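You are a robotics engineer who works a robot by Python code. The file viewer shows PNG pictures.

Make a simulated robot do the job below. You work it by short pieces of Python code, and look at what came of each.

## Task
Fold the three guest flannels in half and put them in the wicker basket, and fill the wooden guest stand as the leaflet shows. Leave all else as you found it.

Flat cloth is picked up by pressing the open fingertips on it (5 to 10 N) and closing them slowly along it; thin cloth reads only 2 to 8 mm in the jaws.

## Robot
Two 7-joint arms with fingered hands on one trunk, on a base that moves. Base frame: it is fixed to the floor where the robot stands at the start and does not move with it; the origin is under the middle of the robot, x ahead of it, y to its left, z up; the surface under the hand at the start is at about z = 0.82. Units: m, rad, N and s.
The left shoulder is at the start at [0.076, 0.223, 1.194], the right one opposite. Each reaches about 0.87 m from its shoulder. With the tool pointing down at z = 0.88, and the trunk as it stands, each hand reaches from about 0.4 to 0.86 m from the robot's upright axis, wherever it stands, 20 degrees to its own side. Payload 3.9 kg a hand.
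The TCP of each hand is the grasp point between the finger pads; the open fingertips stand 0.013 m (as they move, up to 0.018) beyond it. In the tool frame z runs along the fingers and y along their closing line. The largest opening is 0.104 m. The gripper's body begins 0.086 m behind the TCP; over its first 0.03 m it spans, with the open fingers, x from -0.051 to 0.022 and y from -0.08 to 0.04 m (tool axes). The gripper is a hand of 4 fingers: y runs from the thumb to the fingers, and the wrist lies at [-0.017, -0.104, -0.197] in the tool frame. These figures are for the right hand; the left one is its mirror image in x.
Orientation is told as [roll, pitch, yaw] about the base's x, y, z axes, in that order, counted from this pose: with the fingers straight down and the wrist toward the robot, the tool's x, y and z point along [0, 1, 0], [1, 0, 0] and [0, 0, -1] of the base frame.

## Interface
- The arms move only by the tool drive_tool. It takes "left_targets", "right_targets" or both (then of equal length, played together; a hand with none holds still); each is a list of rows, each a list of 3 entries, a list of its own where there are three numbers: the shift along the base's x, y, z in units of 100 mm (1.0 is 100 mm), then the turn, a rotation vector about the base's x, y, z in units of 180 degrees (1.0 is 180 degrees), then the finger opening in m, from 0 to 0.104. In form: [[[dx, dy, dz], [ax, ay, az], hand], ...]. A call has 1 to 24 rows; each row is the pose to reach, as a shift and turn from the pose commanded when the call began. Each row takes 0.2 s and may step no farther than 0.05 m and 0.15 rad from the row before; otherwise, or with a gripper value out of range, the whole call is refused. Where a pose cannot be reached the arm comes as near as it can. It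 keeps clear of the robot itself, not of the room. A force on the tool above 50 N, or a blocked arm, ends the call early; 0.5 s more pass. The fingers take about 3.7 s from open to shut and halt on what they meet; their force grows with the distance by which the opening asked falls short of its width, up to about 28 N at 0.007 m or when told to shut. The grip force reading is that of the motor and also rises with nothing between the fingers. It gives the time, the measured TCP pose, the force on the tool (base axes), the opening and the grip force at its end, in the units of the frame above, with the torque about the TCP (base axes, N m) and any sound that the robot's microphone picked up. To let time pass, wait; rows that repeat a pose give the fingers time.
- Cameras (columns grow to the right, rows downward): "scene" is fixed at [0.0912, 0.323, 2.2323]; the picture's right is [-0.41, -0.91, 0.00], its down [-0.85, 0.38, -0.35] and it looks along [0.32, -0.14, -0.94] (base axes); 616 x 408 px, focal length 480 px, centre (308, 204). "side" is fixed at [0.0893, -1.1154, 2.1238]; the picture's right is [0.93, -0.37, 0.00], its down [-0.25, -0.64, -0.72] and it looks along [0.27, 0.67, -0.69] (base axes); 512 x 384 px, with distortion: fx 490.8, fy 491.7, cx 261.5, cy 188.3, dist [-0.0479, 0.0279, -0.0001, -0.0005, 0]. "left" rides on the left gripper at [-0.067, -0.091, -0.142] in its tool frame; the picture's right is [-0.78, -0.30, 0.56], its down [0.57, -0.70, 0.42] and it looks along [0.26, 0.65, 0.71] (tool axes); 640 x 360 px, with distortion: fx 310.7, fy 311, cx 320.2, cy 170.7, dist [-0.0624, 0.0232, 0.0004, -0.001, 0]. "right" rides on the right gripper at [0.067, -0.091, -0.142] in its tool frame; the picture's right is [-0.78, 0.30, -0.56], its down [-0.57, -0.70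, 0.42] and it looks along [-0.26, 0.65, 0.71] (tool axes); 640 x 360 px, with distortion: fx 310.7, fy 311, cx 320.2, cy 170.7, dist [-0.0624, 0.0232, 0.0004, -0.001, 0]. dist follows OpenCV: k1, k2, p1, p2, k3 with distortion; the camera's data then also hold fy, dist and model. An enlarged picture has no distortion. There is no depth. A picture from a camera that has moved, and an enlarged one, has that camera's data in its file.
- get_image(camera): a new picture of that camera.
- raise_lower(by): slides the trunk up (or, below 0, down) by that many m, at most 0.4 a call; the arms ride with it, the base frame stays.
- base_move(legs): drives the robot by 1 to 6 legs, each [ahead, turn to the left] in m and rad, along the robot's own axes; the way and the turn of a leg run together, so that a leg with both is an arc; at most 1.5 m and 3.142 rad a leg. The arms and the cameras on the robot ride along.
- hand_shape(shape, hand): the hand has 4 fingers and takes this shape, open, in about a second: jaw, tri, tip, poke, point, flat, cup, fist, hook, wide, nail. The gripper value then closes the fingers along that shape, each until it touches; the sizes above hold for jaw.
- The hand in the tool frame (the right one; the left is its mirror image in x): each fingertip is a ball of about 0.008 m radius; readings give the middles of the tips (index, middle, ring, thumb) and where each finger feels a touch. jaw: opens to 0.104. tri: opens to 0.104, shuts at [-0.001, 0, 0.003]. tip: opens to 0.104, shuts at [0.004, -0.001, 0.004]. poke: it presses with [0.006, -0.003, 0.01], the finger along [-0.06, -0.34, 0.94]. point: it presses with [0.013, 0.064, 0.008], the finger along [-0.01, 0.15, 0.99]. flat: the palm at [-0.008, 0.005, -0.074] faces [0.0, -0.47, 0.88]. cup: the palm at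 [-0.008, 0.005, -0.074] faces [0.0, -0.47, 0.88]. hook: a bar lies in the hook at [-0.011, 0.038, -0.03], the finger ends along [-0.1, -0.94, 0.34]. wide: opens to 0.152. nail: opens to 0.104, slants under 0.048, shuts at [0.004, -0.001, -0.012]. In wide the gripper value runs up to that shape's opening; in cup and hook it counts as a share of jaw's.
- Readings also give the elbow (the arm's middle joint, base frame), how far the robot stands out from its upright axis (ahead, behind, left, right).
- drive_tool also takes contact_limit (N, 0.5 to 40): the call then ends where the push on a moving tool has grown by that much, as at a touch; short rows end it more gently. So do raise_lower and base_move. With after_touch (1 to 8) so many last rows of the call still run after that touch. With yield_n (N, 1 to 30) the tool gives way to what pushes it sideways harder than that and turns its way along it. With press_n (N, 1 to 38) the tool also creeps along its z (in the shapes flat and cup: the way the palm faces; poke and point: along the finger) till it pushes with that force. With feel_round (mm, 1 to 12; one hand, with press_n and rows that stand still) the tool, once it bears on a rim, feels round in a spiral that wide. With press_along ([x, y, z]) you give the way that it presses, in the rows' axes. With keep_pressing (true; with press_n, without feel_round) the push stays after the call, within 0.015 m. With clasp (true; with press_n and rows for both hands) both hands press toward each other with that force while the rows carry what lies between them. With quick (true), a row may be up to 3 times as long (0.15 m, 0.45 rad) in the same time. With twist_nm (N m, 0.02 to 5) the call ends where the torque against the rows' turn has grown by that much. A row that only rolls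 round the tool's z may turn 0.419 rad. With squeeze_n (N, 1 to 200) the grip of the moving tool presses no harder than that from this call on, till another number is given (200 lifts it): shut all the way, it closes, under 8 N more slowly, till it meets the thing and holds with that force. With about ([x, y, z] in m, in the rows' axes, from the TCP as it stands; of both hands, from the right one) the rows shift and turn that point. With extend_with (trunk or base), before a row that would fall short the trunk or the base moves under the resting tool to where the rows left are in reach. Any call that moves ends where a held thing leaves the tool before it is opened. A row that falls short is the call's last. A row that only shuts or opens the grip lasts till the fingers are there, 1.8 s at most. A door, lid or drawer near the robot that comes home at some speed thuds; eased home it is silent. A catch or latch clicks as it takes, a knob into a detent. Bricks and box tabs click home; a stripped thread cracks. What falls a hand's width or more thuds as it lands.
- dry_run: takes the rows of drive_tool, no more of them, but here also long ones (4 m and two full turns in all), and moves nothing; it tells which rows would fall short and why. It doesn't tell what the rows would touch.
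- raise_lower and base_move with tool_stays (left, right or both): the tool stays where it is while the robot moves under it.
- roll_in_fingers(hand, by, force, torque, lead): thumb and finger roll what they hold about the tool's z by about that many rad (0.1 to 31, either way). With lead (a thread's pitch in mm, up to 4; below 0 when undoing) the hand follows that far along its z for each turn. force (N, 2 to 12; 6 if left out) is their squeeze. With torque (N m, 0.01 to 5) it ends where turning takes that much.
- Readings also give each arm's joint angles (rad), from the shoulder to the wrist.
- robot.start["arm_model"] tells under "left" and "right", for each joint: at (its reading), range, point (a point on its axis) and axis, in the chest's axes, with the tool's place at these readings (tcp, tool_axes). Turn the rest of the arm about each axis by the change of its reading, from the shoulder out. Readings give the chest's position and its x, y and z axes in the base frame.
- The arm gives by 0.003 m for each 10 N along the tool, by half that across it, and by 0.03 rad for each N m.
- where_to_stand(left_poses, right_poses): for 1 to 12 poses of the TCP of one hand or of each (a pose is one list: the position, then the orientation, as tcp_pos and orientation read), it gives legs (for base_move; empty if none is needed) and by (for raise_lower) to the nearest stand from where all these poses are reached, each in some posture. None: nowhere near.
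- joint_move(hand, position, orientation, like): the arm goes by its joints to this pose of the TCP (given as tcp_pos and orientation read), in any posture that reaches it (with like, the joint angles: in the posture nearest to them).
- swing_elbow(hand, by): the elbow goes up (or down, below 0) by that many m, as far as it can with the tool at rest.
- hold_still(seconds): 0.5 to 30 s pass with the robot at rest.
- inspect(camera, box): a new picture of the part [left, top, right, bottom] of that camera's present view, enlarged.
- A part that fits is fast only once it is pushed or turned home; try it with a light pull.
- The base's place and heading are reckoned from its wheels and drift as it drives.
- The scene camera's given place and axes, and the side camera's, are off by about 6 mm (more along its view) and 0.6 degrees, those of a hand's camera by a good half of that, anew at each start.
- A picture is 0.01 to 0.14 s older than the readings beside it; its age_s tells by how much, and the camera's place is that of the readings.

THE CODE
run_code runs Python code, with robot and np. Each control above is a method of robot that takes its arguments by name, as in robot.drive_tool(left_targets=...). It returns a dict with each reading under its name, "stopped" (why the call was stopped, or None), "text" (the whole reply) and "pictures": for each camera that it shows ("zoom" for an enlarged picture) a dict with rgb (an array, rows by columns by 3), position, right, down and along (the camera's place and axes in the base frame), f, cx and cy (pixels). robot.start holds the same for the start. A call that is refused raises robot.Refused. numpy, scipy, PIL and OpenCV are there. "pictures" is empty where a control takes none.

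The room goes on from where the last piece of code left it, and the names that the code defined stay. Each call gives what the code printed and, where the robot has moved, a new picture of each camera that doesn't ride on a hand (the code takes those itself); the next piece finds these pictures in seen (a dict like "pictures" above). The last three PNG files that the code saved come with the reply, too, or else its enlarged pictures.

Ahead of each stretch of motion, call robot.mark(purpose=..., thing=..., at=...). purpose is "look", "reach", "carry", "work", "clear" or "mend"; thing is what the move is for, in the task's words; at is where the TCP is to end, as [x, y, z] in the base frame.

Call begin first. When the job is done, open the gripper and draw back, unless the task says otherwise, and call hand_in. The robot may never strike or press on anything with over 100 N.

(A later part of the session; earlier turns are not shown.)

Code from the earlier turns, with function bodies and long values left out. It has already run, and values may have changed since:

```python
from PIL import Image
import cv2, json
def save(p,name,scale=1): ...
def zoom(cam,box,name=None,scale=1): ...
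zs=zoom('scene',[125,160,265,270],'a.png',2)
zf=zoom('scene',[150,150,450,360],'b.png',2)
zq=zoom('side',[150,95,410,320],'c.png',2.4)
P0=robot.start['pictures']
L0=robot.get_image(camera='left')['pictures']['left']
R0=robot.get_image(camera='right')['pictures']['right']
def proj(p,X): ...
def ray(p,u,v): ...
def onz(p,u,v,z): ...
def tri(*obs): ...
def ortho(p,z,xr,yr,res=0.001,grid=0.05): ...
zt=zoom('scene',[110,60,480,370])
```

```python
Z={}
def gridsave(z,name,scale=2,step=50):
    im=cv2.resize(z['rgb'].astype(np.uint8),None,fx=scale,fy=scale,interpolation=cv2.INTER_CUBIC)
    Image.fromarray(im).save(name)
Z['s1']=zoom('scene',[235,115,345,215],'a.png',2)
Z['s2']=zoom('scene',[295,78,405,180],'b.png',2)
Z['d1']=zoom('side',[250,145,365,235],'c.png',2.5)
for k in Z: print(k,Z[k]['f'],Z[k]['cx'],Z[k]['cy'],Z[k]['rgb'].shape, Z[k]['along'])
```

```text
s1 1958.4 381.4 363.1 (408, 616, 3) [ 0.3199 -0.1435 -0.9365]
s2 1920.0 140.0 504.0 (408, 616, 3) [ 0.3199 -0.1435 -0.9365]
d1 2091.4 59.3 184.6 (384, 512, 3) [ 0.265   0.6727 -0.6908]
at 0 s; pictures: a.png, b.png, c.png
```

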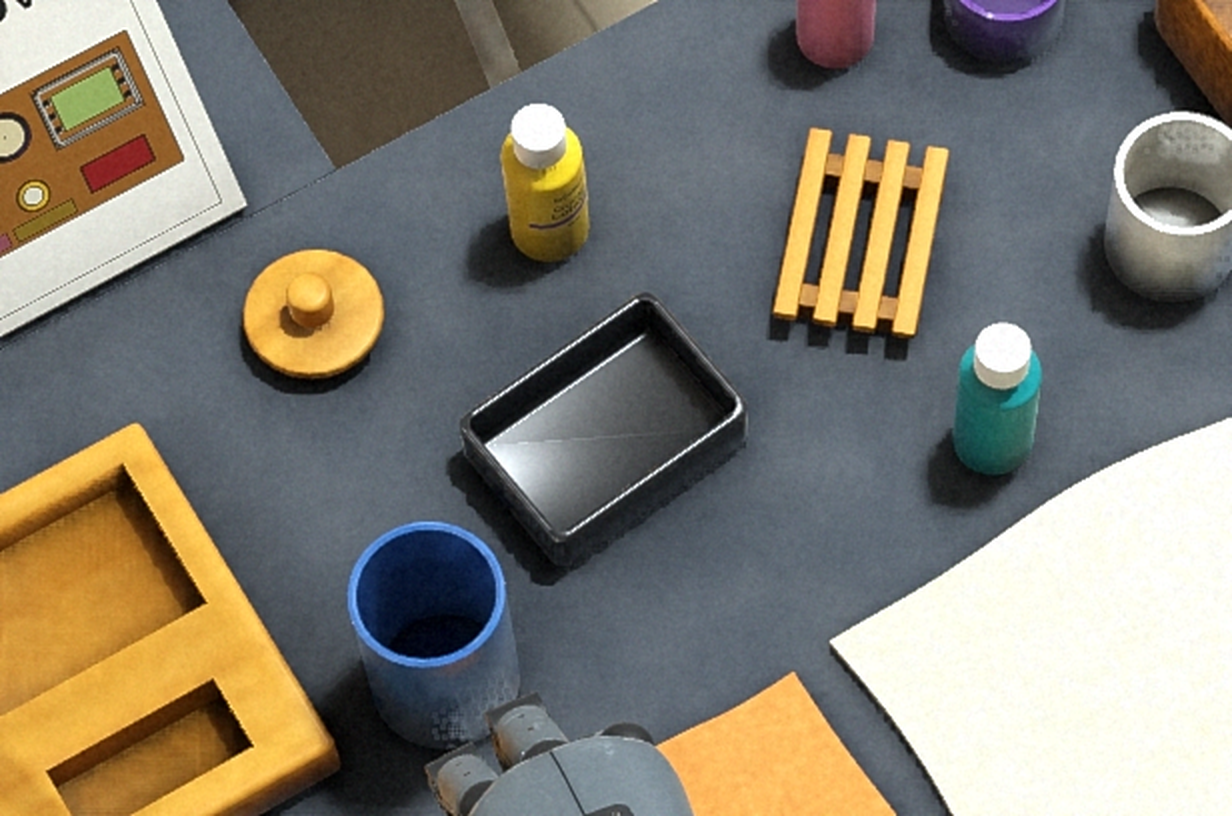

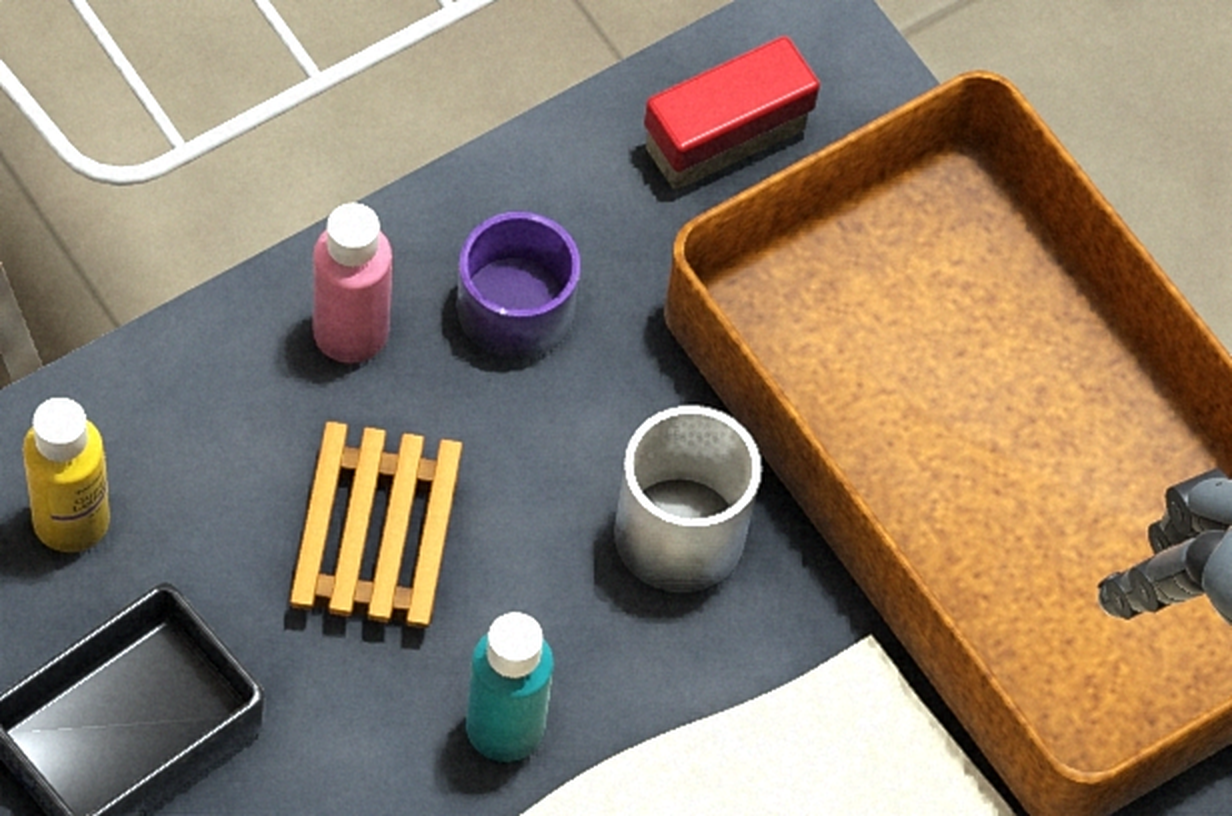

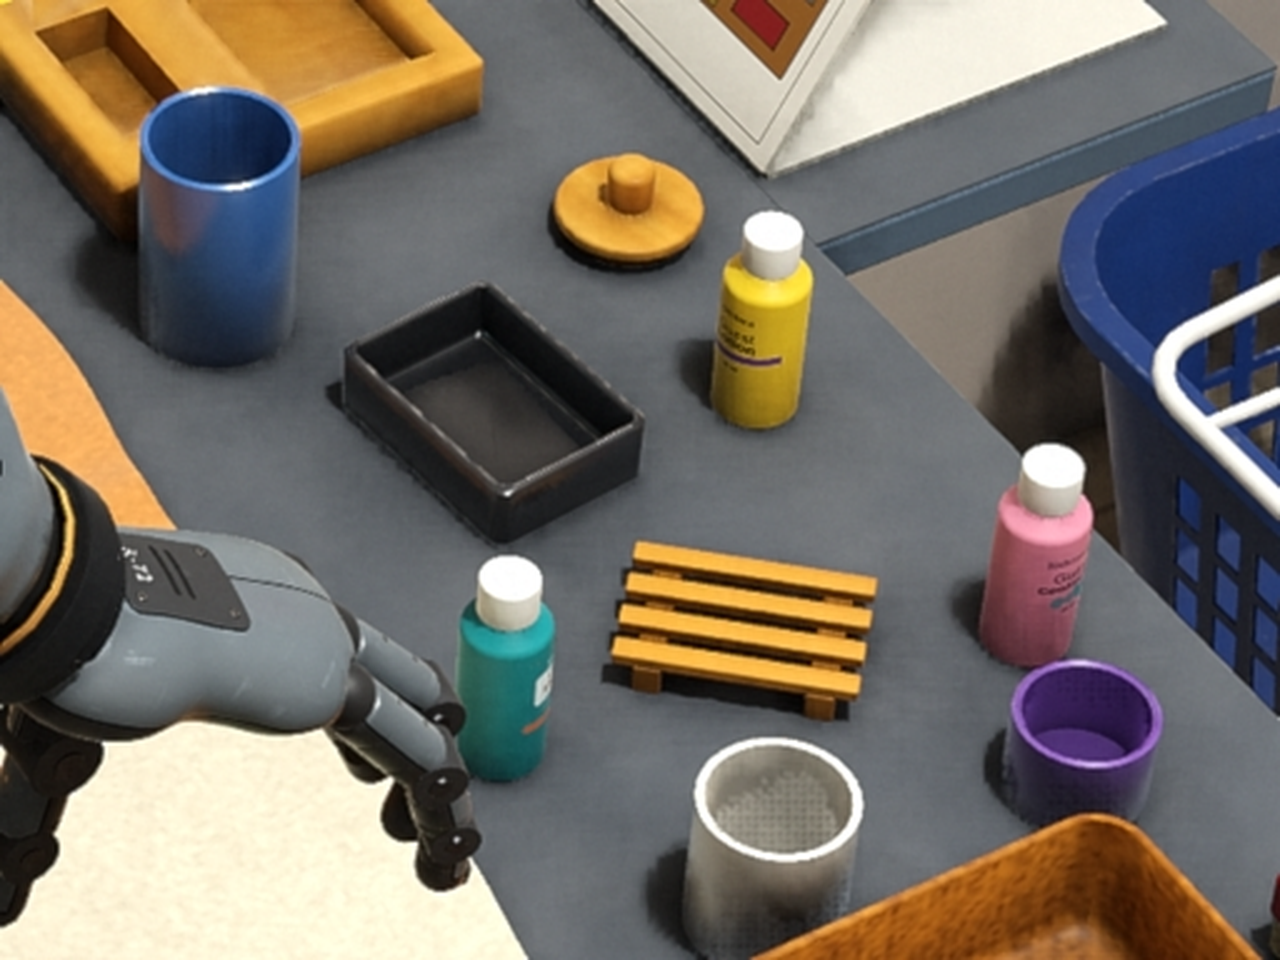

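```python
Z['d2']=zoom('side',[205,95,305,175],'a.png',2.5)
Z['d3']=zoom('side',[245,205,395,315],'b.png',2.5)
Z['l1']=zoom('left',[300,0,560,170],'c.png',2)
Z['s0']=zs; Z['sf']=zf; Z['dq']=zq
```

```text
at 0 s; pictures: a.png, b.png, c.png
```

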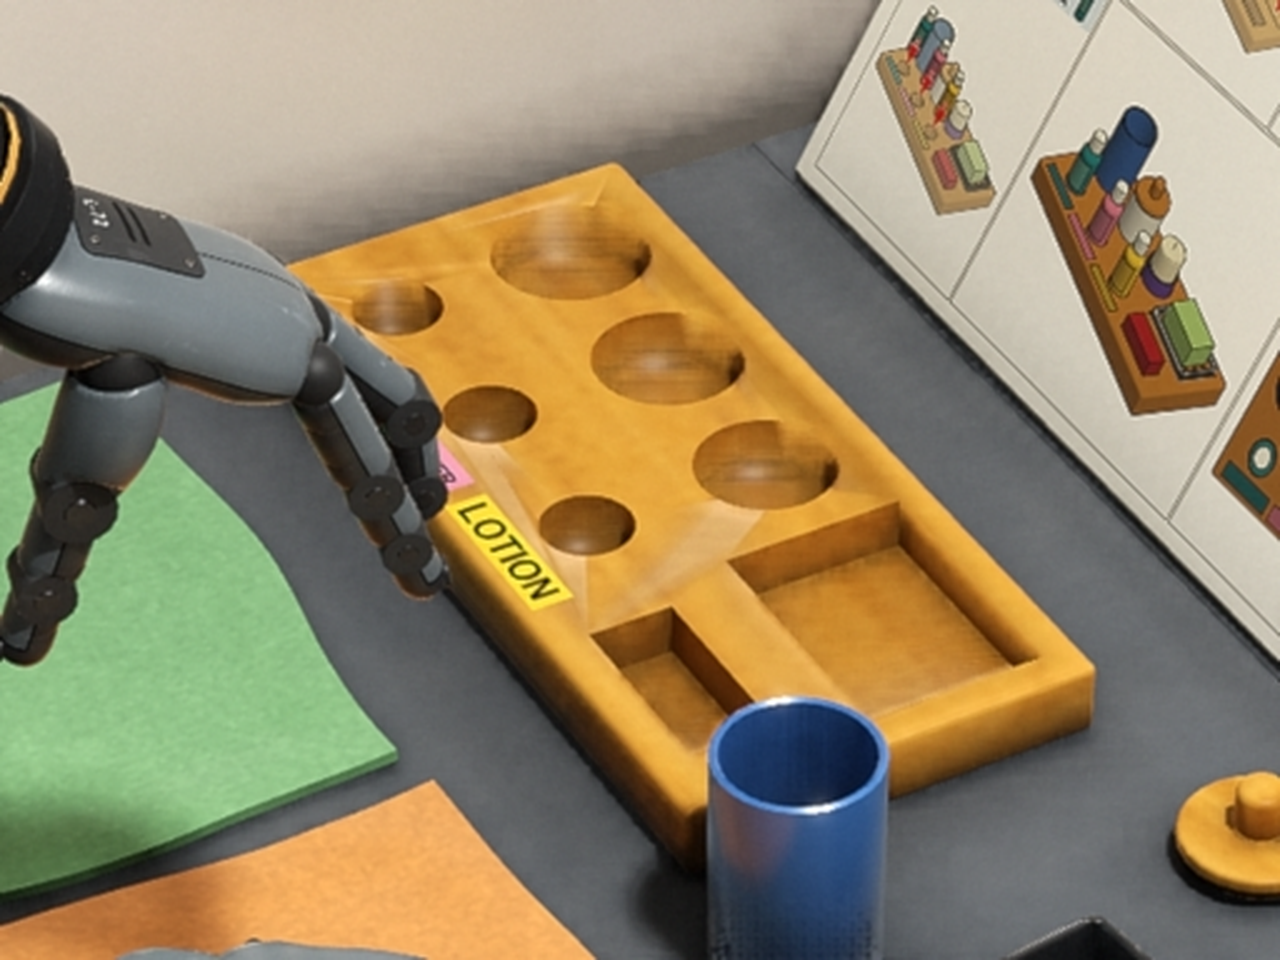

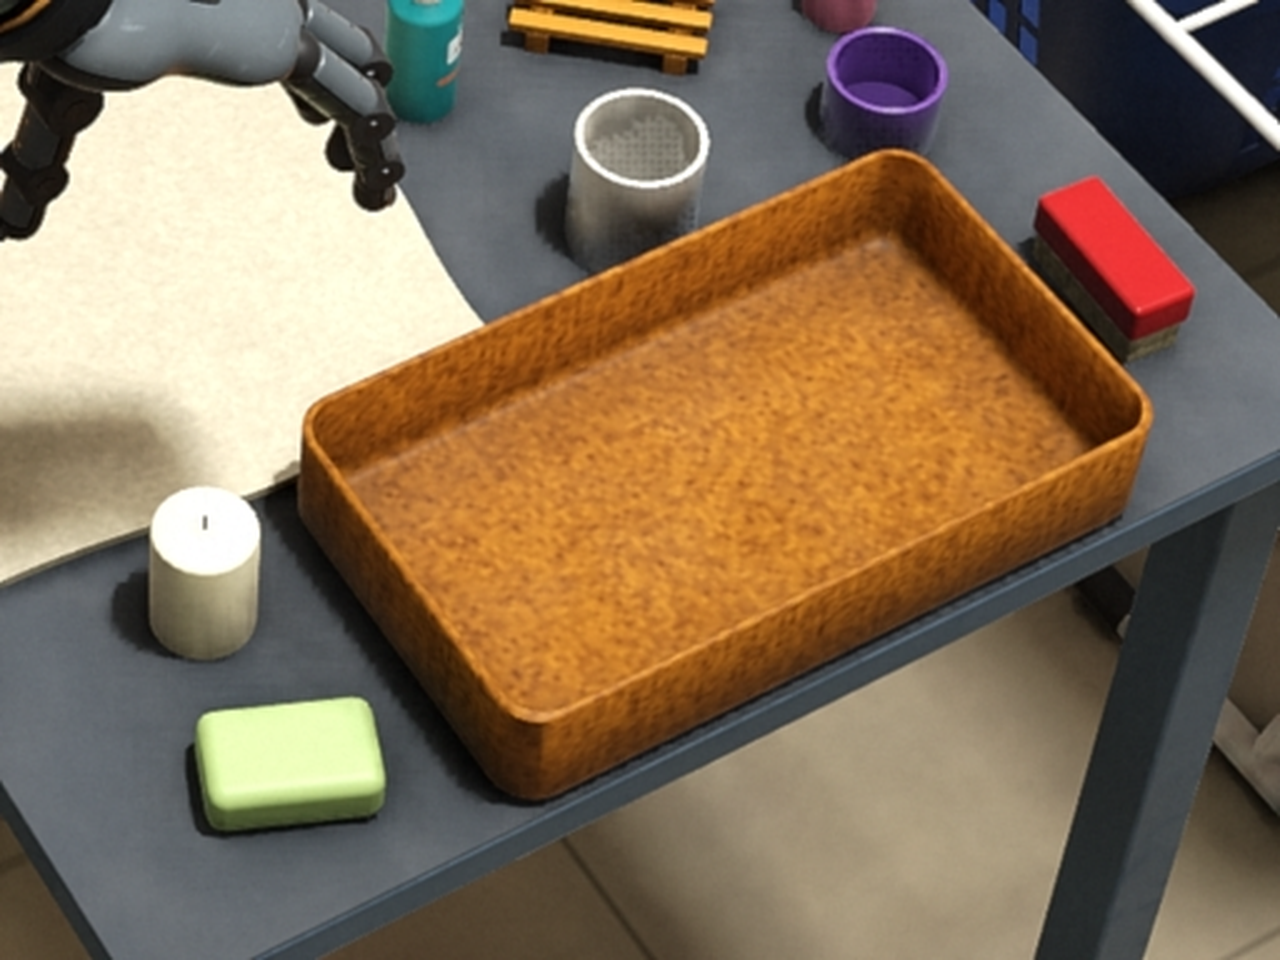

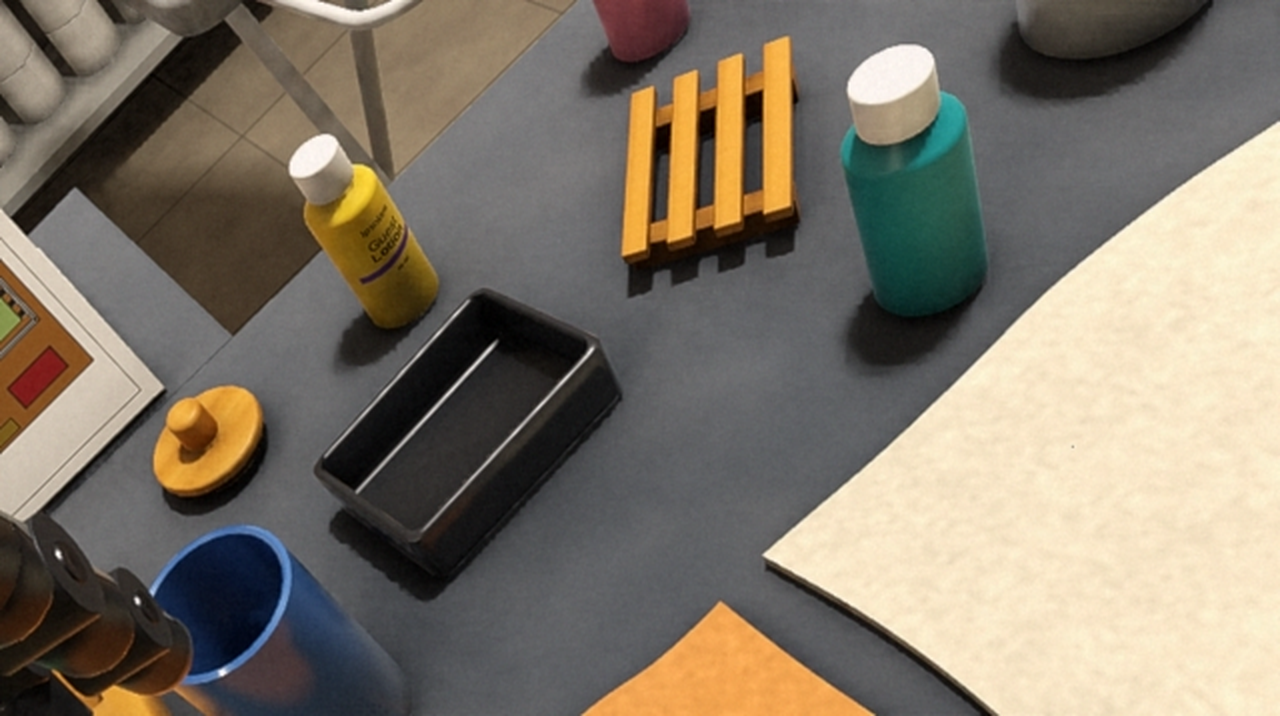

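```python
Z['r1']=zoom('right',[0,0,370,200],'a.png',2)
Z['s3']=zoom('scene',[380,120,490,230],'b.png',2)
Z['d4']=zoom('side',[150,100,305,245],'c.png',2.5)
```

```text
at 0 s; pictures: a.png, b.png, c.png
```

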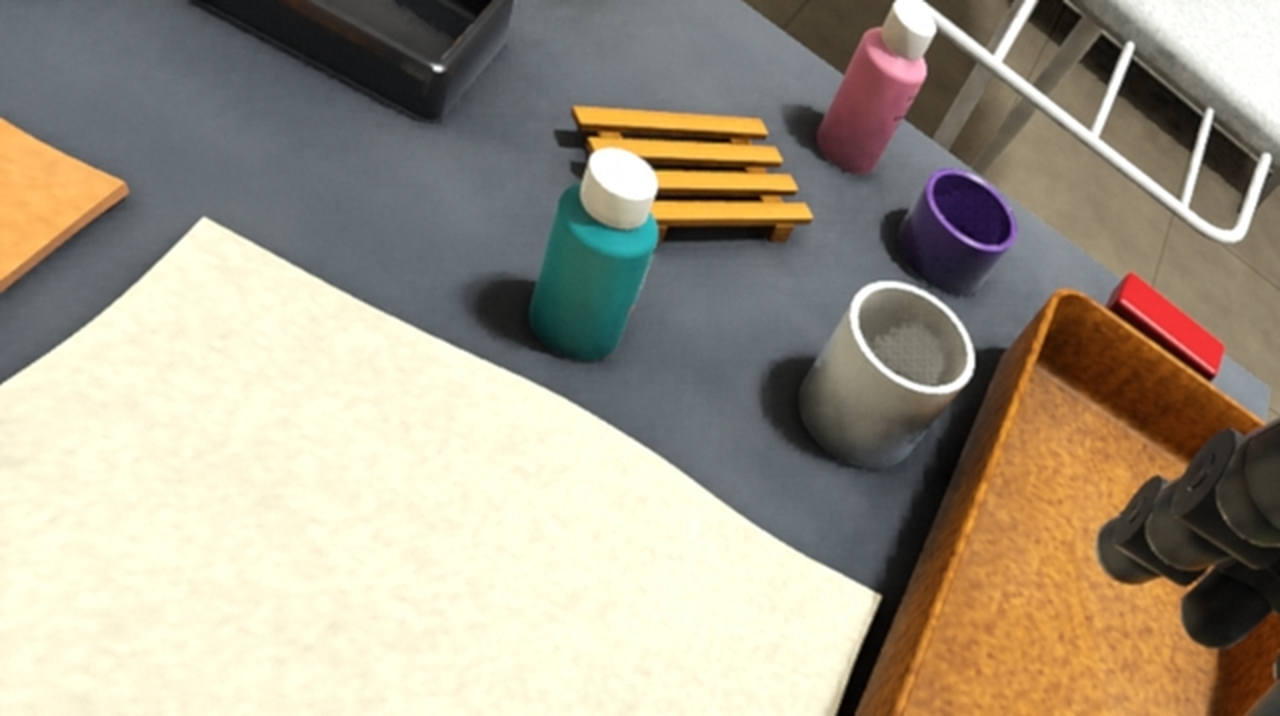

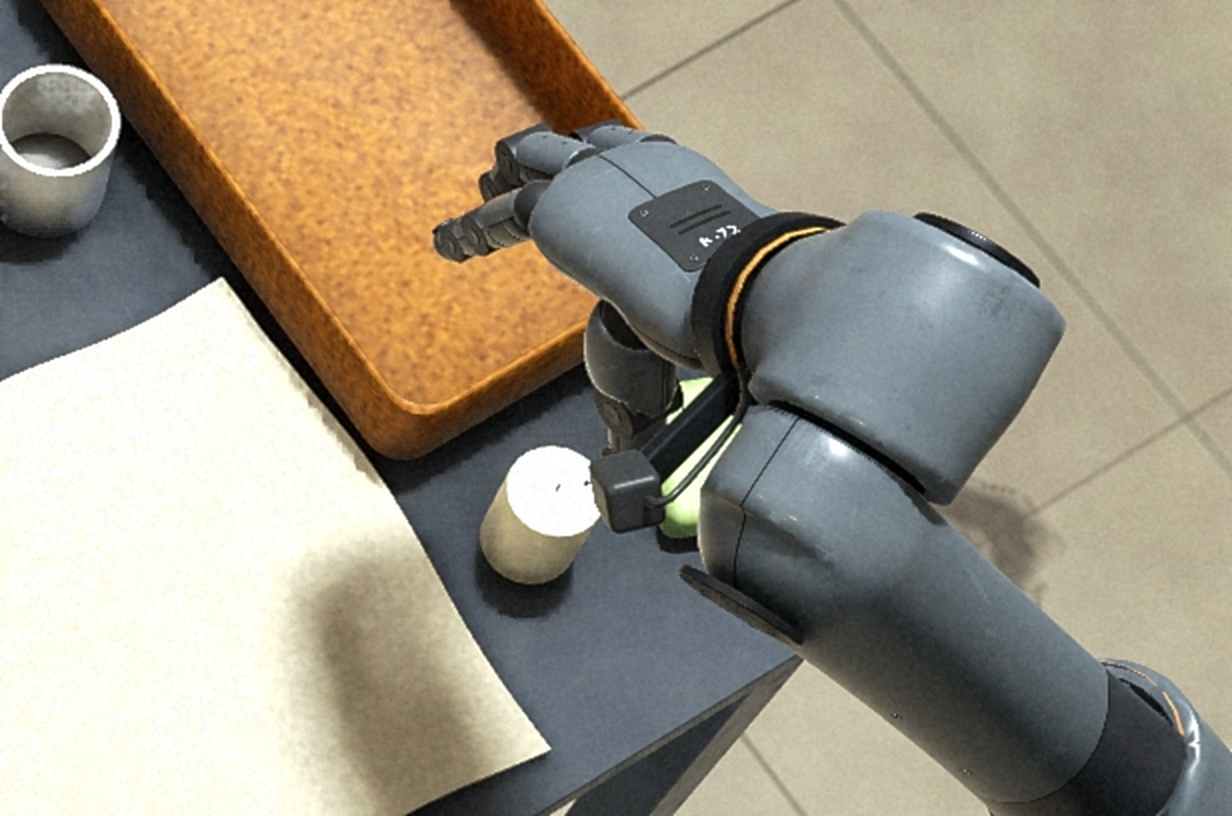

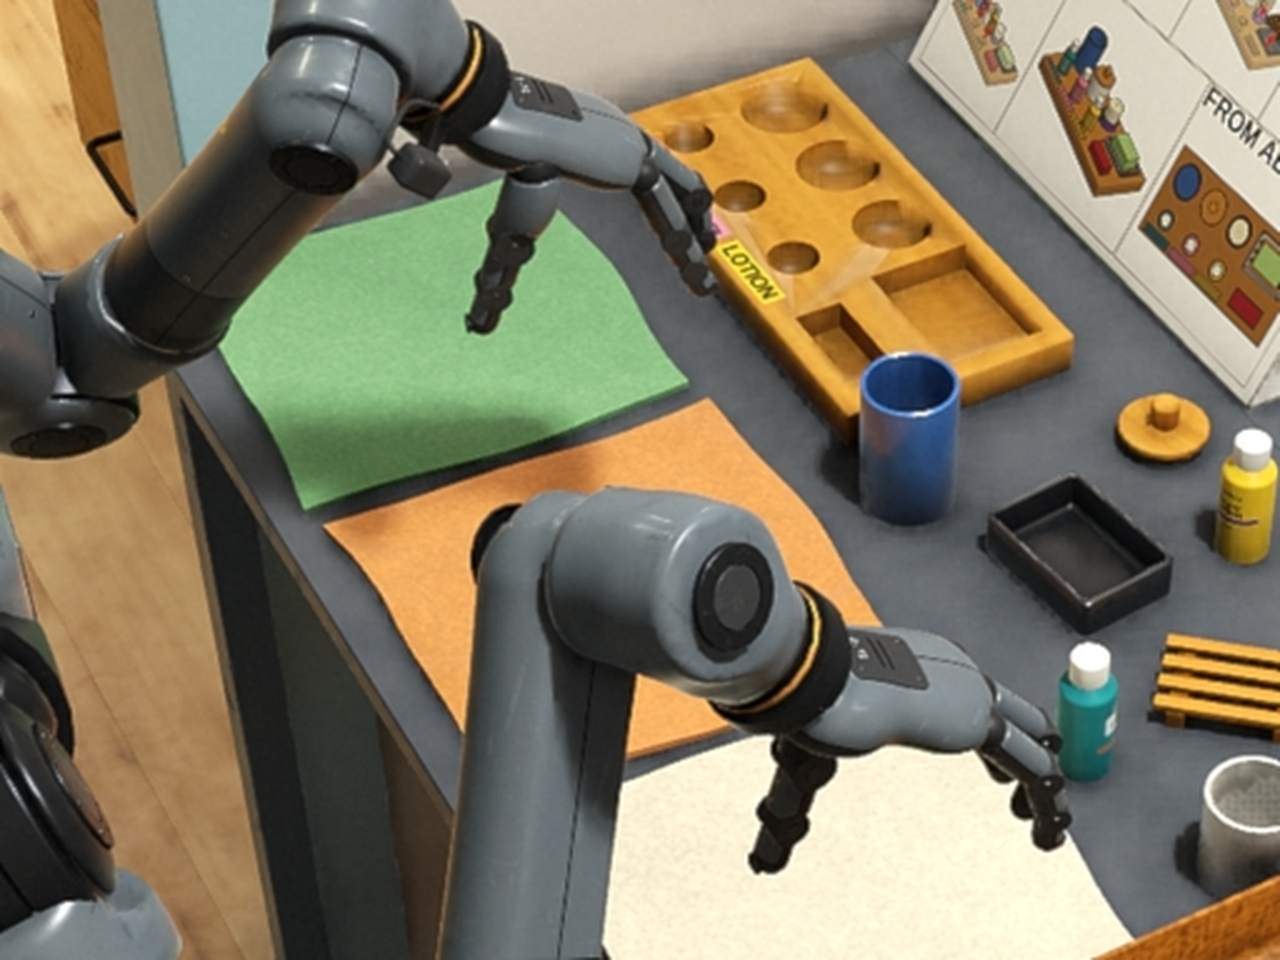

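```python
from scipy.spatial.transform import Rotation as Rot
from scipy.optimize import least_squares
Z['R0']=R0; Z['L0']=L0
SC={k:2 for k in Z}; 
for k in ['d1','d2','d3','d4']: SC[k]=2.5
SC['dq']=2.4
CAM={k:{'s':'scene','d':'side','l':'left','L':'left','r':'right','R':'right'}[k[0]] for k in Z}
F={
'rackA':dict(s1=(812,128),s2=(327,421),d1=(877,578),l1=(631,92),r1=(764,118)),
'rackB':dict(s1=(949,149),s2=(462,441),d1=(859,685),l1=(790,37),r1=(812,216)),
'rackC':dict(s1=(914,333),s2=(428,624),d1=(612,651),l1=(792,207)),
'rackD':dict(s1=(774,315),s2=(291,604),d1=(636,542),l1=(622,256),r1=(573,107)),
'teal':dict(s1=(1003,347),s2=(516,636),d1=(510,577),l1=(891,74),r1=(622,174)),
'yellow':dict(s1=(538,127),s2=(60,421),d1=(773,231),l1=(314,157)),
'pink':dict(s2=(353,226),d1=(1053,464)),
'creamFL':dict(s1=(831,640),l1=(764,555),r1=(205,217)),
'orangeFR':dict(s1=(794,672),l1=(721,601),r1=(125,182)),
'creamFR':dict(s2=(870,635),r1=(880,595),s3=(221,277)),
'purple':dict(s2=(520,263),d1=(1087,714),d3=(886,69),r1=(970,210)),
'grey':dict(s2=(693,465),d1=(778,799),d3=(642,137),r1=(912,337)),
'blue':dict(s1=(427,593),d1=(220,139),d2=(798,754),l1=(220,603)),
'leaf':dict(s1=(246,205),d1=(766,172),l1=(164,389)),
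'PFL':dict(s0=(668,198),d2=(897,501)),'PFR':dict(s0=(874,88),d2=(1038,659)),'PNL':dict(s0=(743,327),d2=(727,561)),
'pFL':dict(s0=(803,367),d2=(673,607)),'pNL':dict(s0=(838,428),d2=(590,635)),
'H1':dict(s0=(296,476),d2=(570,256)),'H2':dict(s0=(458,386),d2=(667,358)),'H3':dict(s0=(614,302),d2=(765,464)),
'h1':dict(s0=(371,618),d2=(397,308),L0=(380,575)),'h2':dict(s0=(531,527),d2=(490,413)),'h3':dict(s0=(692,438),d2=(587,525)),
'greenFR':dict(s0=(931,593),d2=(397,752)),'orangeFL':dict(s0=(966,562),d2=(433,780)),
'candle':dict(s3=(553,490),d3=(205,530),R0=(509,606)),
'creamNR':dict(s3=(550,749),dq=(447,732)),
'greenNR':dict(sf=(524,634),d4=(304,505)),
'lidknob':dict(s1=(310,293),d1=(631,170),l1=(186,415)),
}
def corr(p,c):
    q=dict(p); Rm=Rot.from_rotvec(c[3:]).as_matrix()
    q['position']=np.array(p['position'])+c[:3]
    for k in ['right','down','along']: q[k]=Rm@np.array(p[k])
    return q
names=list(F); cams=['scene','side','left','right']
X0=np.array([tri(*[(Z[k],u/SC[k],v/SC[k]) for k,(u,v) in F[n].items()])[0] for n in names])
cl=['creamFL','orangeFR','creamFR','greenFR','orangeFL','creamNR','greenNR']; st=['PFL','PFR','PNL','pFL','pNL','H1','H2','H3','h1','h2','h3']
def res(x,show=False):
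    C={c:x[6*i:6*i+6] for i,c in enumerate(cams)}; X=x[24:].reshape(-1,3); r=[]
    Q={k:corr(Z[k],C[CAM[k]]) for k in Z}
    for n,Xn in zip(names,X):
        for k,(u,v) in F[n].items():
            e=(proj(Q[k],Xn)[0]*SC[k]-[u,v]); r+=list(e/2.0)
            if show and np.abs(e).max()>3: print(n,k,e.round(1))
    for c in cams:
        s=(0.005,0.007) if c in('scene','side') else (0.003,0.006)
        r+=list(C[c][:3]/s[0])+list(C[c][3:]/s[1])
    for grp,s in((cl,0.001),(st,0.0005)):
        z=np.array([X[names.index(n),2] for n in grp]); r+=list((z-z.mean())/s)
    return np.array(r)
sol=least_squares(res,np.r_[np.zeros(24),X0.ravel()],loss='soft_l1',x_scale=0.001)
res(sol.x,True)
CC={c:sol.x[6*i:6*i+6] for i,c in enumerate(cams)}
for c in cams: print(c,(CC[c][:3]*1000).round(1),np.degrees(CC[c][3:]).round(2))
PT=dict(zip(names,sol.x[24:].reshape(-1,3)))
for n in names: print(n,PT[n].round(4))
```

```text
rackB d1 [-1.9  4.2]
blue l1 [-3.9 -0.1]
scene [-0.6 -0.9  1.6] [ 0.09 -0.28  0.07]
side [ 1.9  0.6 -0.9] [-0.13 -0.01 -0.29]
left [-3.   0.5  3.2] [-0.13 -0.3  -0.97]
right [ 2.1 -0.4 -4.1] [-0.18  0.03  0.15]
rackA [ 0.8065 -0.0145  0.8324]
rackB [ 0.7745 -0.0606  0.8331]
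rackC [ 0.7047 -0.0131  0.8325]
rackD [0.7364 0.0335 0.8315]
teal [ 0.6568 -0.0259  0.8991]
yellow [0.8163 0.0979 0.898 ]
pink [ 0.85   -0.0447  0.8983]
creamFL [0.6029 0.0693 0.8213]
orangeFR [0.5964 0.0883 0.8226]
creamFR [ 0.6309 -0.1781  0.8216]
purple [ 0.8316 -0.1132  0.8504]
grey [ 0.7063 -0.1288  0.8749]
blue [0.6508 0.2116 0.903 ]
leaf [0.8754 0.2074 0.8188]
PFL [0.7629 0.3916 0.8434]
PFR [0.7741 0.2936 0.8434]
PNL [0.6948 0.3825 0.8434]
pFL [0.6679 0.3658 0.8434]
pNL [0.6362 0.3621 0.8434]
H1 [0.7084 0.5728 0.8433]
H2 [0.7185 0.4998 0.8435]
H3 [0.7276 0.4282 0.8435]
h1 [0.6377 0.564  0.8436]
h2 [0.6475 0.4922 0.8436]
h3 [0.6568 0.4189 0.8435]
greenFR [0.5617 0.353  0.8214]
orangeFL [0.5683 0.3349 0.8213]
candle [ 0.4679 -0.2425  0.8702]
creamNR [ 0.3796 -0.2032  0.8217]
greenNR [0.3108 0.3302 0.8218]
lidknob [0.8134 0.2004 0.8452]
at 0 s; pictures: none, as the robot has not moved
```

```python
def fix(p,cam): return corr(p,CC[cam])
def PZ(k,u,v,z): return onz(fix(Z[k],CAM[k]),u/SC[k],v/SC[k],z).round(4)
def T3(**kw): 
    X,e=tri(*[(fix(Z[k],CAM[k]),u/SC[k],v/SC[k]) for k,(u,v) in kw.items()]); return X.round(4),np.round(e,4)
zc=0.822
print('green',[PZ('sf',*p,zc) for p in [(84,509),(374,349),(524,634),(225,808)]])
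print('orange',[PZ('sf',*p,zc) for p in [(390,332),(663,184),(825,449)]],PZ('d4',323,525,zc))
print('cream',[PZ('sf',*p,zc) for p in [(679,169),(934,28),(1106,277),(842,431)]])
print('basket rim FL',T3(s2=(680,240),d3=(900,152)),'FR',T3(s2=(985,72),d3=(1150,412)),'NL',T3(s3=(410,410),d3=(305,420)))
print('basket NR bottom',PZ('d3',535,799,0.818),'NR top',PZ('d3',535,718,0.868))
print('soap top',[PZ('d3',*p,0.84) for p in [(197,715),(368,697),(386,785),(208,808)]])
print('brush',T3(s2=(647,103),d3=(1097,177)),T3(s2=(789,37),d3=(1192,288)),T3(s2=(818,84),d3=(1138,312)),T3(s2=(677,151),d3=(1038,200)))
AM=robot.start['arm_model']
R0m=np.array([[0,1,0],[1,0,0],[0,0,-1.]]).T
def Rori(o): return Rot.from_euler('xyz',o).as_matrix()@R0m
def oriR(R): return Rot.from_matrix(R@R0m.T).as_euler('xyz')
def rod(a,t):
    K=np.array([[0,-a[2],a[1]],[a[2],0,-a[0]],[-a[1],a[0],0]]); return np.eye(3)+np.sin(t)*K+(1-np.cos(t))*K@K
for h in AM:
    m=AM[h]; m['A']=np.array(m['axis'])/np.linalg.norm(m['axis'],axis=1)[:,None]; m['P']=np.array(m['point']); m['q0']=np.array(m['at']); m['lim']=np.array(m['range'])
    u,s,vt=np.linalg.svd(np.array(m['tool_axes']).T); m['Rt']=u@vt
def fk(h,q,full=False):
    m=AM[h]; R=np.eye(3); t=np.zeros(3); pts=[];axs=[]
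    for i in range(7):
        pts.append(R@m['P'][i]+t); axs.append(R@m['A'][i])
        Ri=rod(m['A'][i],q[i]-m['q0'][i]); t=R@(m['P'][i]-Ri@m['P'][i])+t; R=R@Ri
    p=R@np.array(m['tcp'])+t; Rt=R@m['Rt']
    return (p,Rt,np.array(pts),np.array(axs)) if full else (p,Rt)
def ik(h,p,R,q0,stand=(0,0,0,1.1933),it=60,margin=0.03):
    bx,by,th,cz=stand; Rb=rod([0,0,1],th); pc=Rb.T@(np.array(p)-[bx,by,cz]); Rc=Rb.T@R
    m=AM[h]; q=np.array(q0,float); lo,hi=m['lim'][:,0]+margin,m['lim'][:,1]-margin; q=np.clip(q,lo,hi)
    for i in range(it):
        pp,RR,pts,axs=fk(h,q,True)
        e=np.r_[pc-pp,0.25*Rot.from_matrix(Rc@RR.T).as_rotvec()]
        if np.linalg.norm(e)<2e-4: break
        J=np.vstack([np.cross(axs,pp-pts).T,0.25*axs.T]); act=np.ones(7,bool)
        for _ in range(3):
            Ja=J*act; dq=Ja.T@np.linalg.solve(Ja@Ja.T+1e-4*np.eye(6),e)
            bad=((q<=lo+1e-6)&(dq<0))|((q>=hi-1e-6)&(dq>0))
            if not (bad&act).any(): break
            act&=~bad
        dq*=min(1,0.3/max(1e-9,np.abs(dq).max())); q=np.clip(q+dq,lo,hi)
    return q,np.linalg.norm(e),(Rb@pts.T).T+[bx,by,cz]
print(np.linalg.norm(AM['left']['P'][3]-AM['left']['P'][1]),np.linalg.norm(AM['left']['P'][5]-AM['left']['P'][3]))
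print(Rori(robot.start['left_orientation']).round(3),AM['left']['Rt'].round(3))
zoom('scene',[0,40,260,408],'a.png',2); zoom('side',[60,0,330,260],'b.png',2.5)
```

```text
green [array([0.5337, 0.6003, 0.822 ]), array([0.5617, 0.3522, 0.822 ]), array([0.3096, 0.3298, 0.822 ]), array([0.2837, 0.5749, 0.822 ])]
orange [array([0.5696, 0.3356, 0.822 ]), array([0.5959, 0.0871, 0.822 ]), array([0.3443, 0.0634, 0.822 ])] [0.3175 0.3093 0.822 ]
cream [array([0.6026, 0.0698, 0.822 ]), array([ 0.6311, -0.1785,  0.822 ]), array([ 0.3785, -0.2026,  0.822 ]), array([0.3517, 0.0451, 0.822 ])]
basket rim FL (array([ 0.803 , -0.1716,  0.8711]), array([0.001, 0.001])) FR (array([ 0.8254, -0.3244,  0.8698]), array([0.0001, 0.0001])) NL (array([ 0.5251, -0.2059,  0.8669]), array([0.0009, 0.0009]))
basket NR bottom [ 0.5492 -0.3642  0.818 ] NR top [ 0.5465 -0.3622  0.868 ]
soap top [array([ 0.4419, -0.2982,  0.84  ]), array([ 0.5035, -0.3142,  0.84  ]), array([ 0.494 , -0.3515,  0.84  ]), array([ 0.4304, -0.3366,  0.84  ])]
brush (array([ 0.8826, -0.1971,  0.8484]), array([0.0004, 0.0004])) (array([ 0.8849, -0.2651,  0.852 ]), array([0., 0.])) (array([ 0.8597, -0.2665,  0.85  ]), array([0.0002, 0.0002])) (array([ 0.8553, -0.1982,  0.8476]), array([0.0006, 0.0006]))
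0.2906948915959825 0.3494696553350519
[[-0.009  1.    -0.005]
 [ 1.     0.009  0.002]
 [ 0.002 -0.005 -1.   ]] [[-0.008  1.    -0.005]
 [ 1.     0.008  0.001]
 [ 0.001 -0.005 -1.   ]]
at 0 s; pictures: a.png, b.png
```

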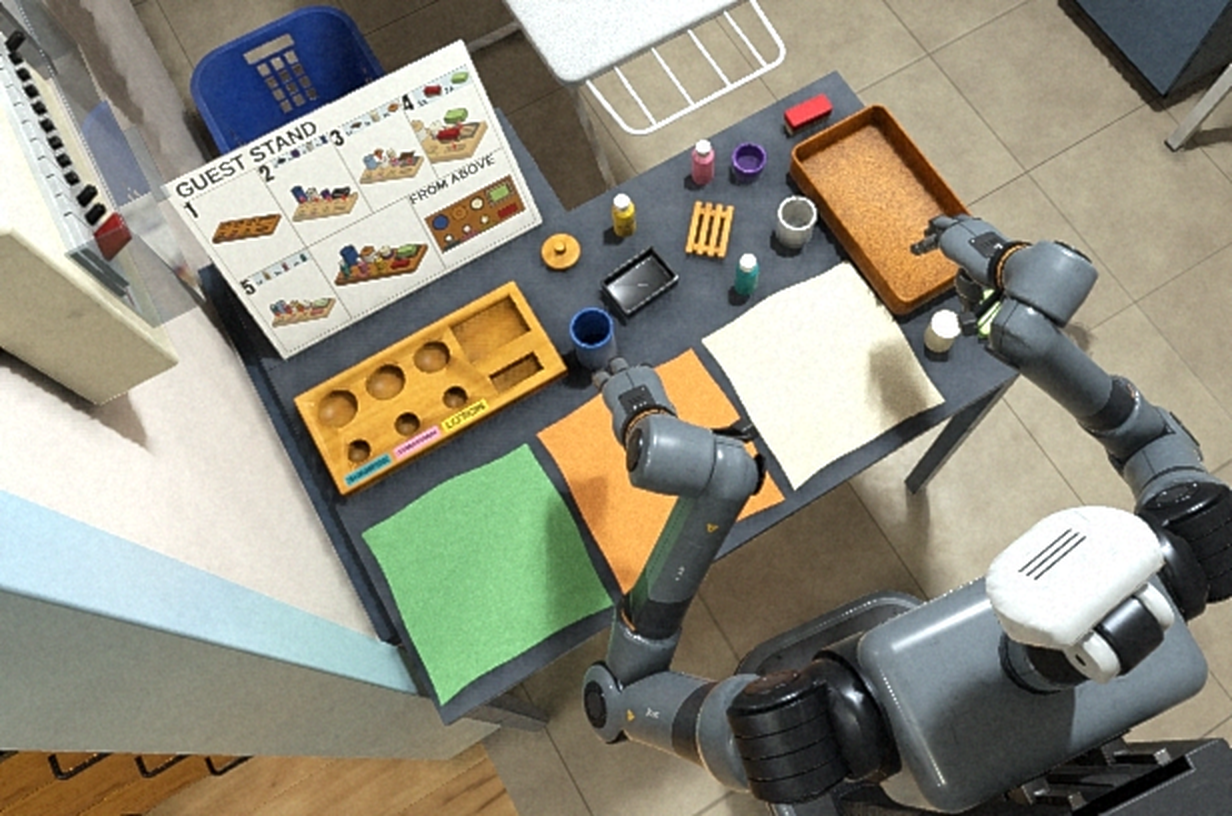

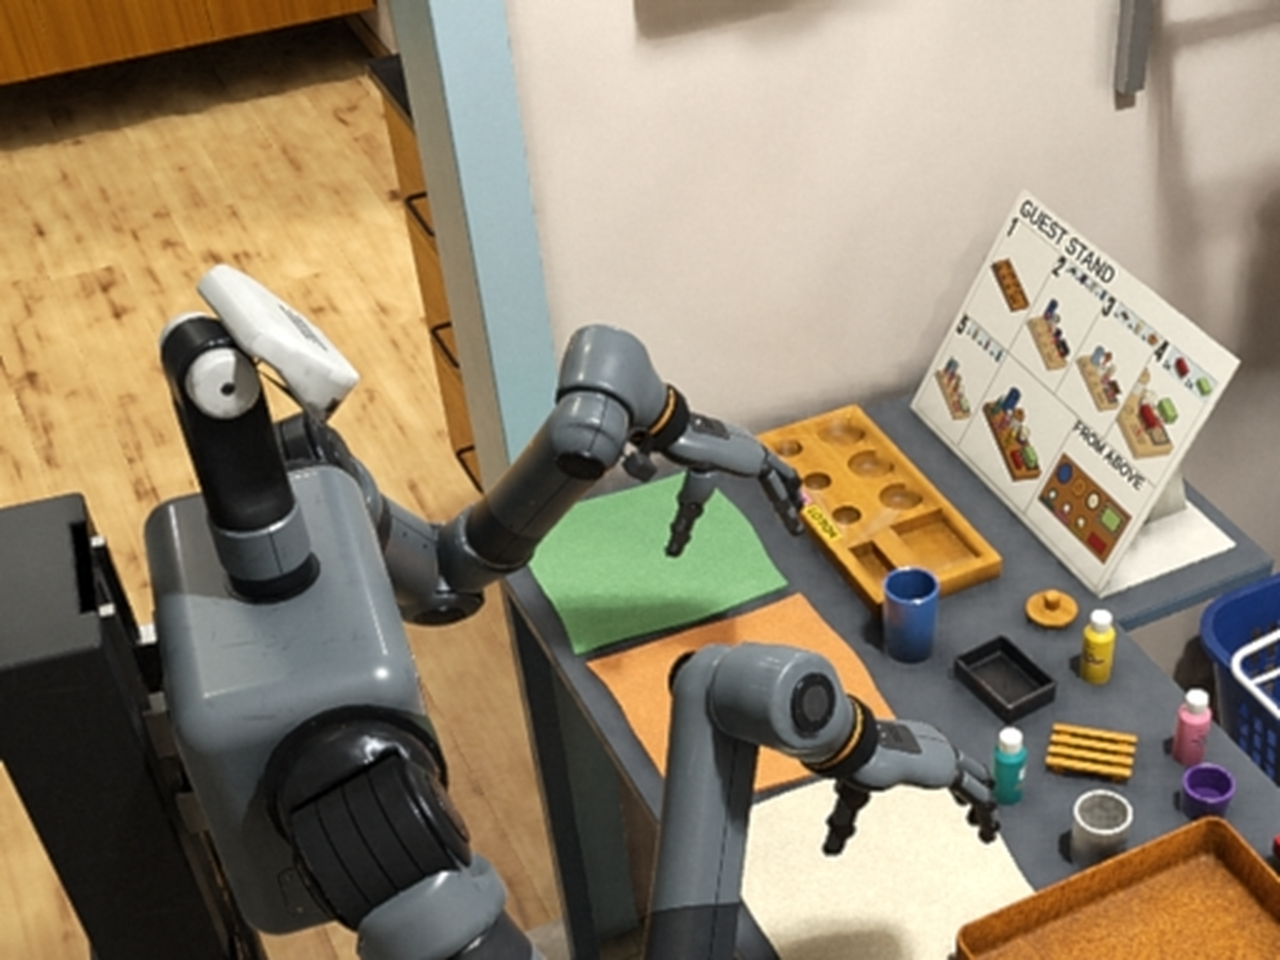

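```python
Z['s9']=zoom('scene',[0,40,260,408]);SC['s9']=2;CAM['s9']='scene'
Z['d9']=zoom('side',[60,0,330,260]);SC['d9']=2.5;CAM['d9']='side'
def vline(obs):
    A=[];b=[]
    for k,u,v in obs:
        o,d=ray(fix(Z[k],CAM[k]),u/SC[k],v/SC[k]); n=np.array([-d[1],d[0]]);n/=np.linalg.norm(n);A.append(n);b.append(n@o[:2])
    return np.linalg.lstsq(np.array(A),np.array(b),rcond=None)[0]
print(vline([('s9',0,492),('s9',400,650),('d9',500,0),('d9',555,365)]))
print(vline([('s9',0,590),('s9',415,693),('d9',430,0),('d9',510,470)]))
print('leaflet TL',T3(s9=(162,186),d9=(1023,189)),'TR',T3(s9=(462,40),d9=(1240,361)),'BL',T3(s9=(285,358),d9=(911,406)))
print('fusebox corner',T3(s9=(102,404),d9=(636,25)))
print('table',PZ('s9',445,724,0.818),PZ('s9',836,71,0.818),PZ('dq',1126,638,0.818),PZ('s9',200,270,0.818),PZ('s9',1017,367,0.818))
print('rail',T3(s9=(640,133),dq=(925,345)),T3(s9=(785,52),dq=(1120,530)))
for k in ['s9','d9']: print(Z[k]['f'])
```

```text
[0.38326403 0.61709467]
[0.31410903 0.60838382]
leaflet TL (array([0.9693, 0.6401, 1.0813]), array([0.0002, 0.0002])) TR (array([1.0254, 0.2263, 1.0791]), array([0.0005, 0.0005])) BL (array([0.8205, 0.6215, 0.8218]), array([0.0001, 0.0001]))
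fusebox corner (array([0.5455, 0.6641, 1.3512]), array([0.0222, 0.0222]))
table [0.2612 0.58   0.818 ] [ 0.936  -0.3167  0.818 ] [ 0.9377 -0.3197  0.818 ] [1.0083 0.6969 0.818 ] [ 0.3834 -0.3228  0.818 ]
rail (array([0.9349, 0.0209, 0.8577]), array([0.0007, 0.0007])) (array([ 0.9751, -0.2423,  0.8576]), array([0.0011, 0.0011]))
532.2
718.4
at 0 s; pictures: 028_zoom.png, 029_zoom.png
```

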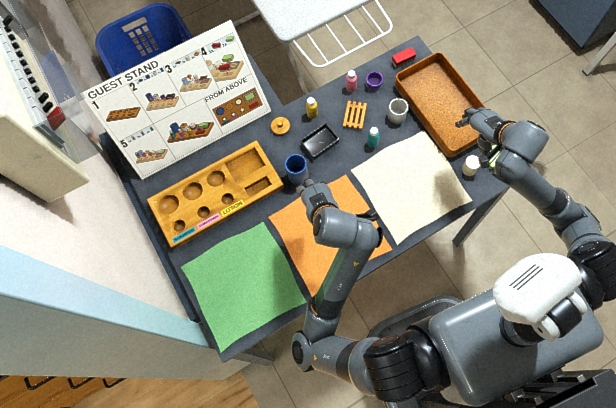

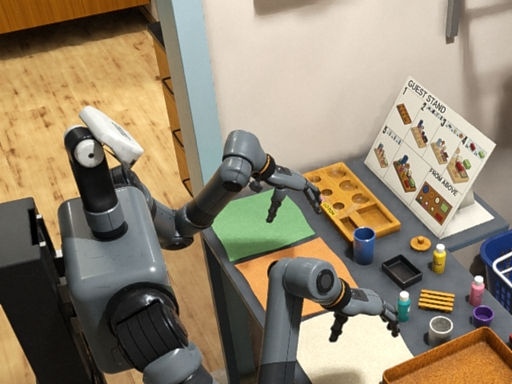

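```python
TH=np.radians(6.5); U=np.array([np.cos(TH),np.sin(TH),0]); V=np.array([-np.sin(TH),np.cos(TH),0]); EZ=np.array([0,0,1.])
def W(u,v,z): return u*U+v*V+z*EZ
def UV(p): p=np.array(p); return np.array([p@U,p@V,p[2]]).round(4)
def orthoT(p,z,ur,vr,res=0.0005,grid=0.02):
    q=dict(p); Rm=np.array([U,V,EZ])
    for k in ['position','right','down','along']: q[k]=Rm@np.array(p[k])
    return ortho(q,z,ur,vr,res,grid)
zb=zoom('scene',[345,78,455,190]); zb2=zoom('side',[270,212,390,305])
a=orthoT(fix(zb,'scene'),0.869,(0.46,0.84),(-0.48,-0.22)); b=orthoT(fix(zb2,'side'),0.869,(0.46,0.84),(-0.48,-0.22))
Image.fromarray(np.hstack([a,b])).save('a.png')
Image.fromarray(orthoT(fix(Z['sf'],'scene'),0.822,(0.3,0.65),(-0.3,0.6),0.0007,0.05)).save('b.png')
qL=np.array(robot.start['left_joint angles']); qR=np.array(robot.start['right_joint angles'])
def reach(h,p,R,stand,seeds=None):
    best=None
    for s in (seeds or [qL,[0.6,0.5,-0.3,1.4,0.3,-1.3,0.3],[0.6,0.9,-0.8,1.4,0.8,-1.3,0.8]]):
        q,e,pts=ik(h,p,R,s,stand,margin=0.08)
        if best is None or e<best[1]: best=(q,e,pts)
        if e<1e-3: break
    return best
for bx in [0.0,0.06,0.12]:
  for th in [-30,-40,-50,-60]:
    stand=(bx,0,np.radians(th),1.2); out=[]
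    for v,z in [(-0.39,0.97),(-0.30,0.85),(-0.39,0.85)]:
        R=Rori([0,0,TH-np.pi/2])
        out.append([round(reach('left',W(0.65+0.095,v,z),R,stand)[1],3),round(reach('right',W(0.65-0.095,v,z),R,stand)[1],3)])
    print(bx,th,np.array(out).tolist())
```

```text
0.0 -30 [[0.054, 0.0], [0.024, 0.0], [0.064, 0.0]]
0.0 -40 [[0.017, 0.0], [0.0, 0.021], [0.037, 0.025]]
0.0 -50 [[0.0, 0.031], [0.0, 0.059], [0.003, 0.058]]
0.0 -60 [[0.0, 0.074], [0.0, 0.117], [0.0, 0.102]]
0.06 -30 [[0.0, 0.0], [0.0, 0.0], [0.022, 0.0]]
0.06 -40 [[0.0, 0.0], [0.0, 0.0], [0.0, 0.0]]
0.06 -50 [[0.0, 0.0], [0.0, 0.02], [0.0, 0.002]]
0.06 -60 [[0.0, 0.024], [0.0, 0.086], [0.0, 0.059]]
0.12 -30 [[0.0, 0.0], [0.0, 0.0], [0.0, 0.0]]
0.12 -40 [[0.0, 0.0], [0.0, 0.0], [0.0, 0.0]]
0.12 -50 [[0.0, 0.0], [0.0, 0.0], [0.0, 0.0]]
0.12 -60 [[0.0, 0.0], [0.0, 0.02], [0.0, 0.0]]
at 0 s; pictures: a.png, b.png
```

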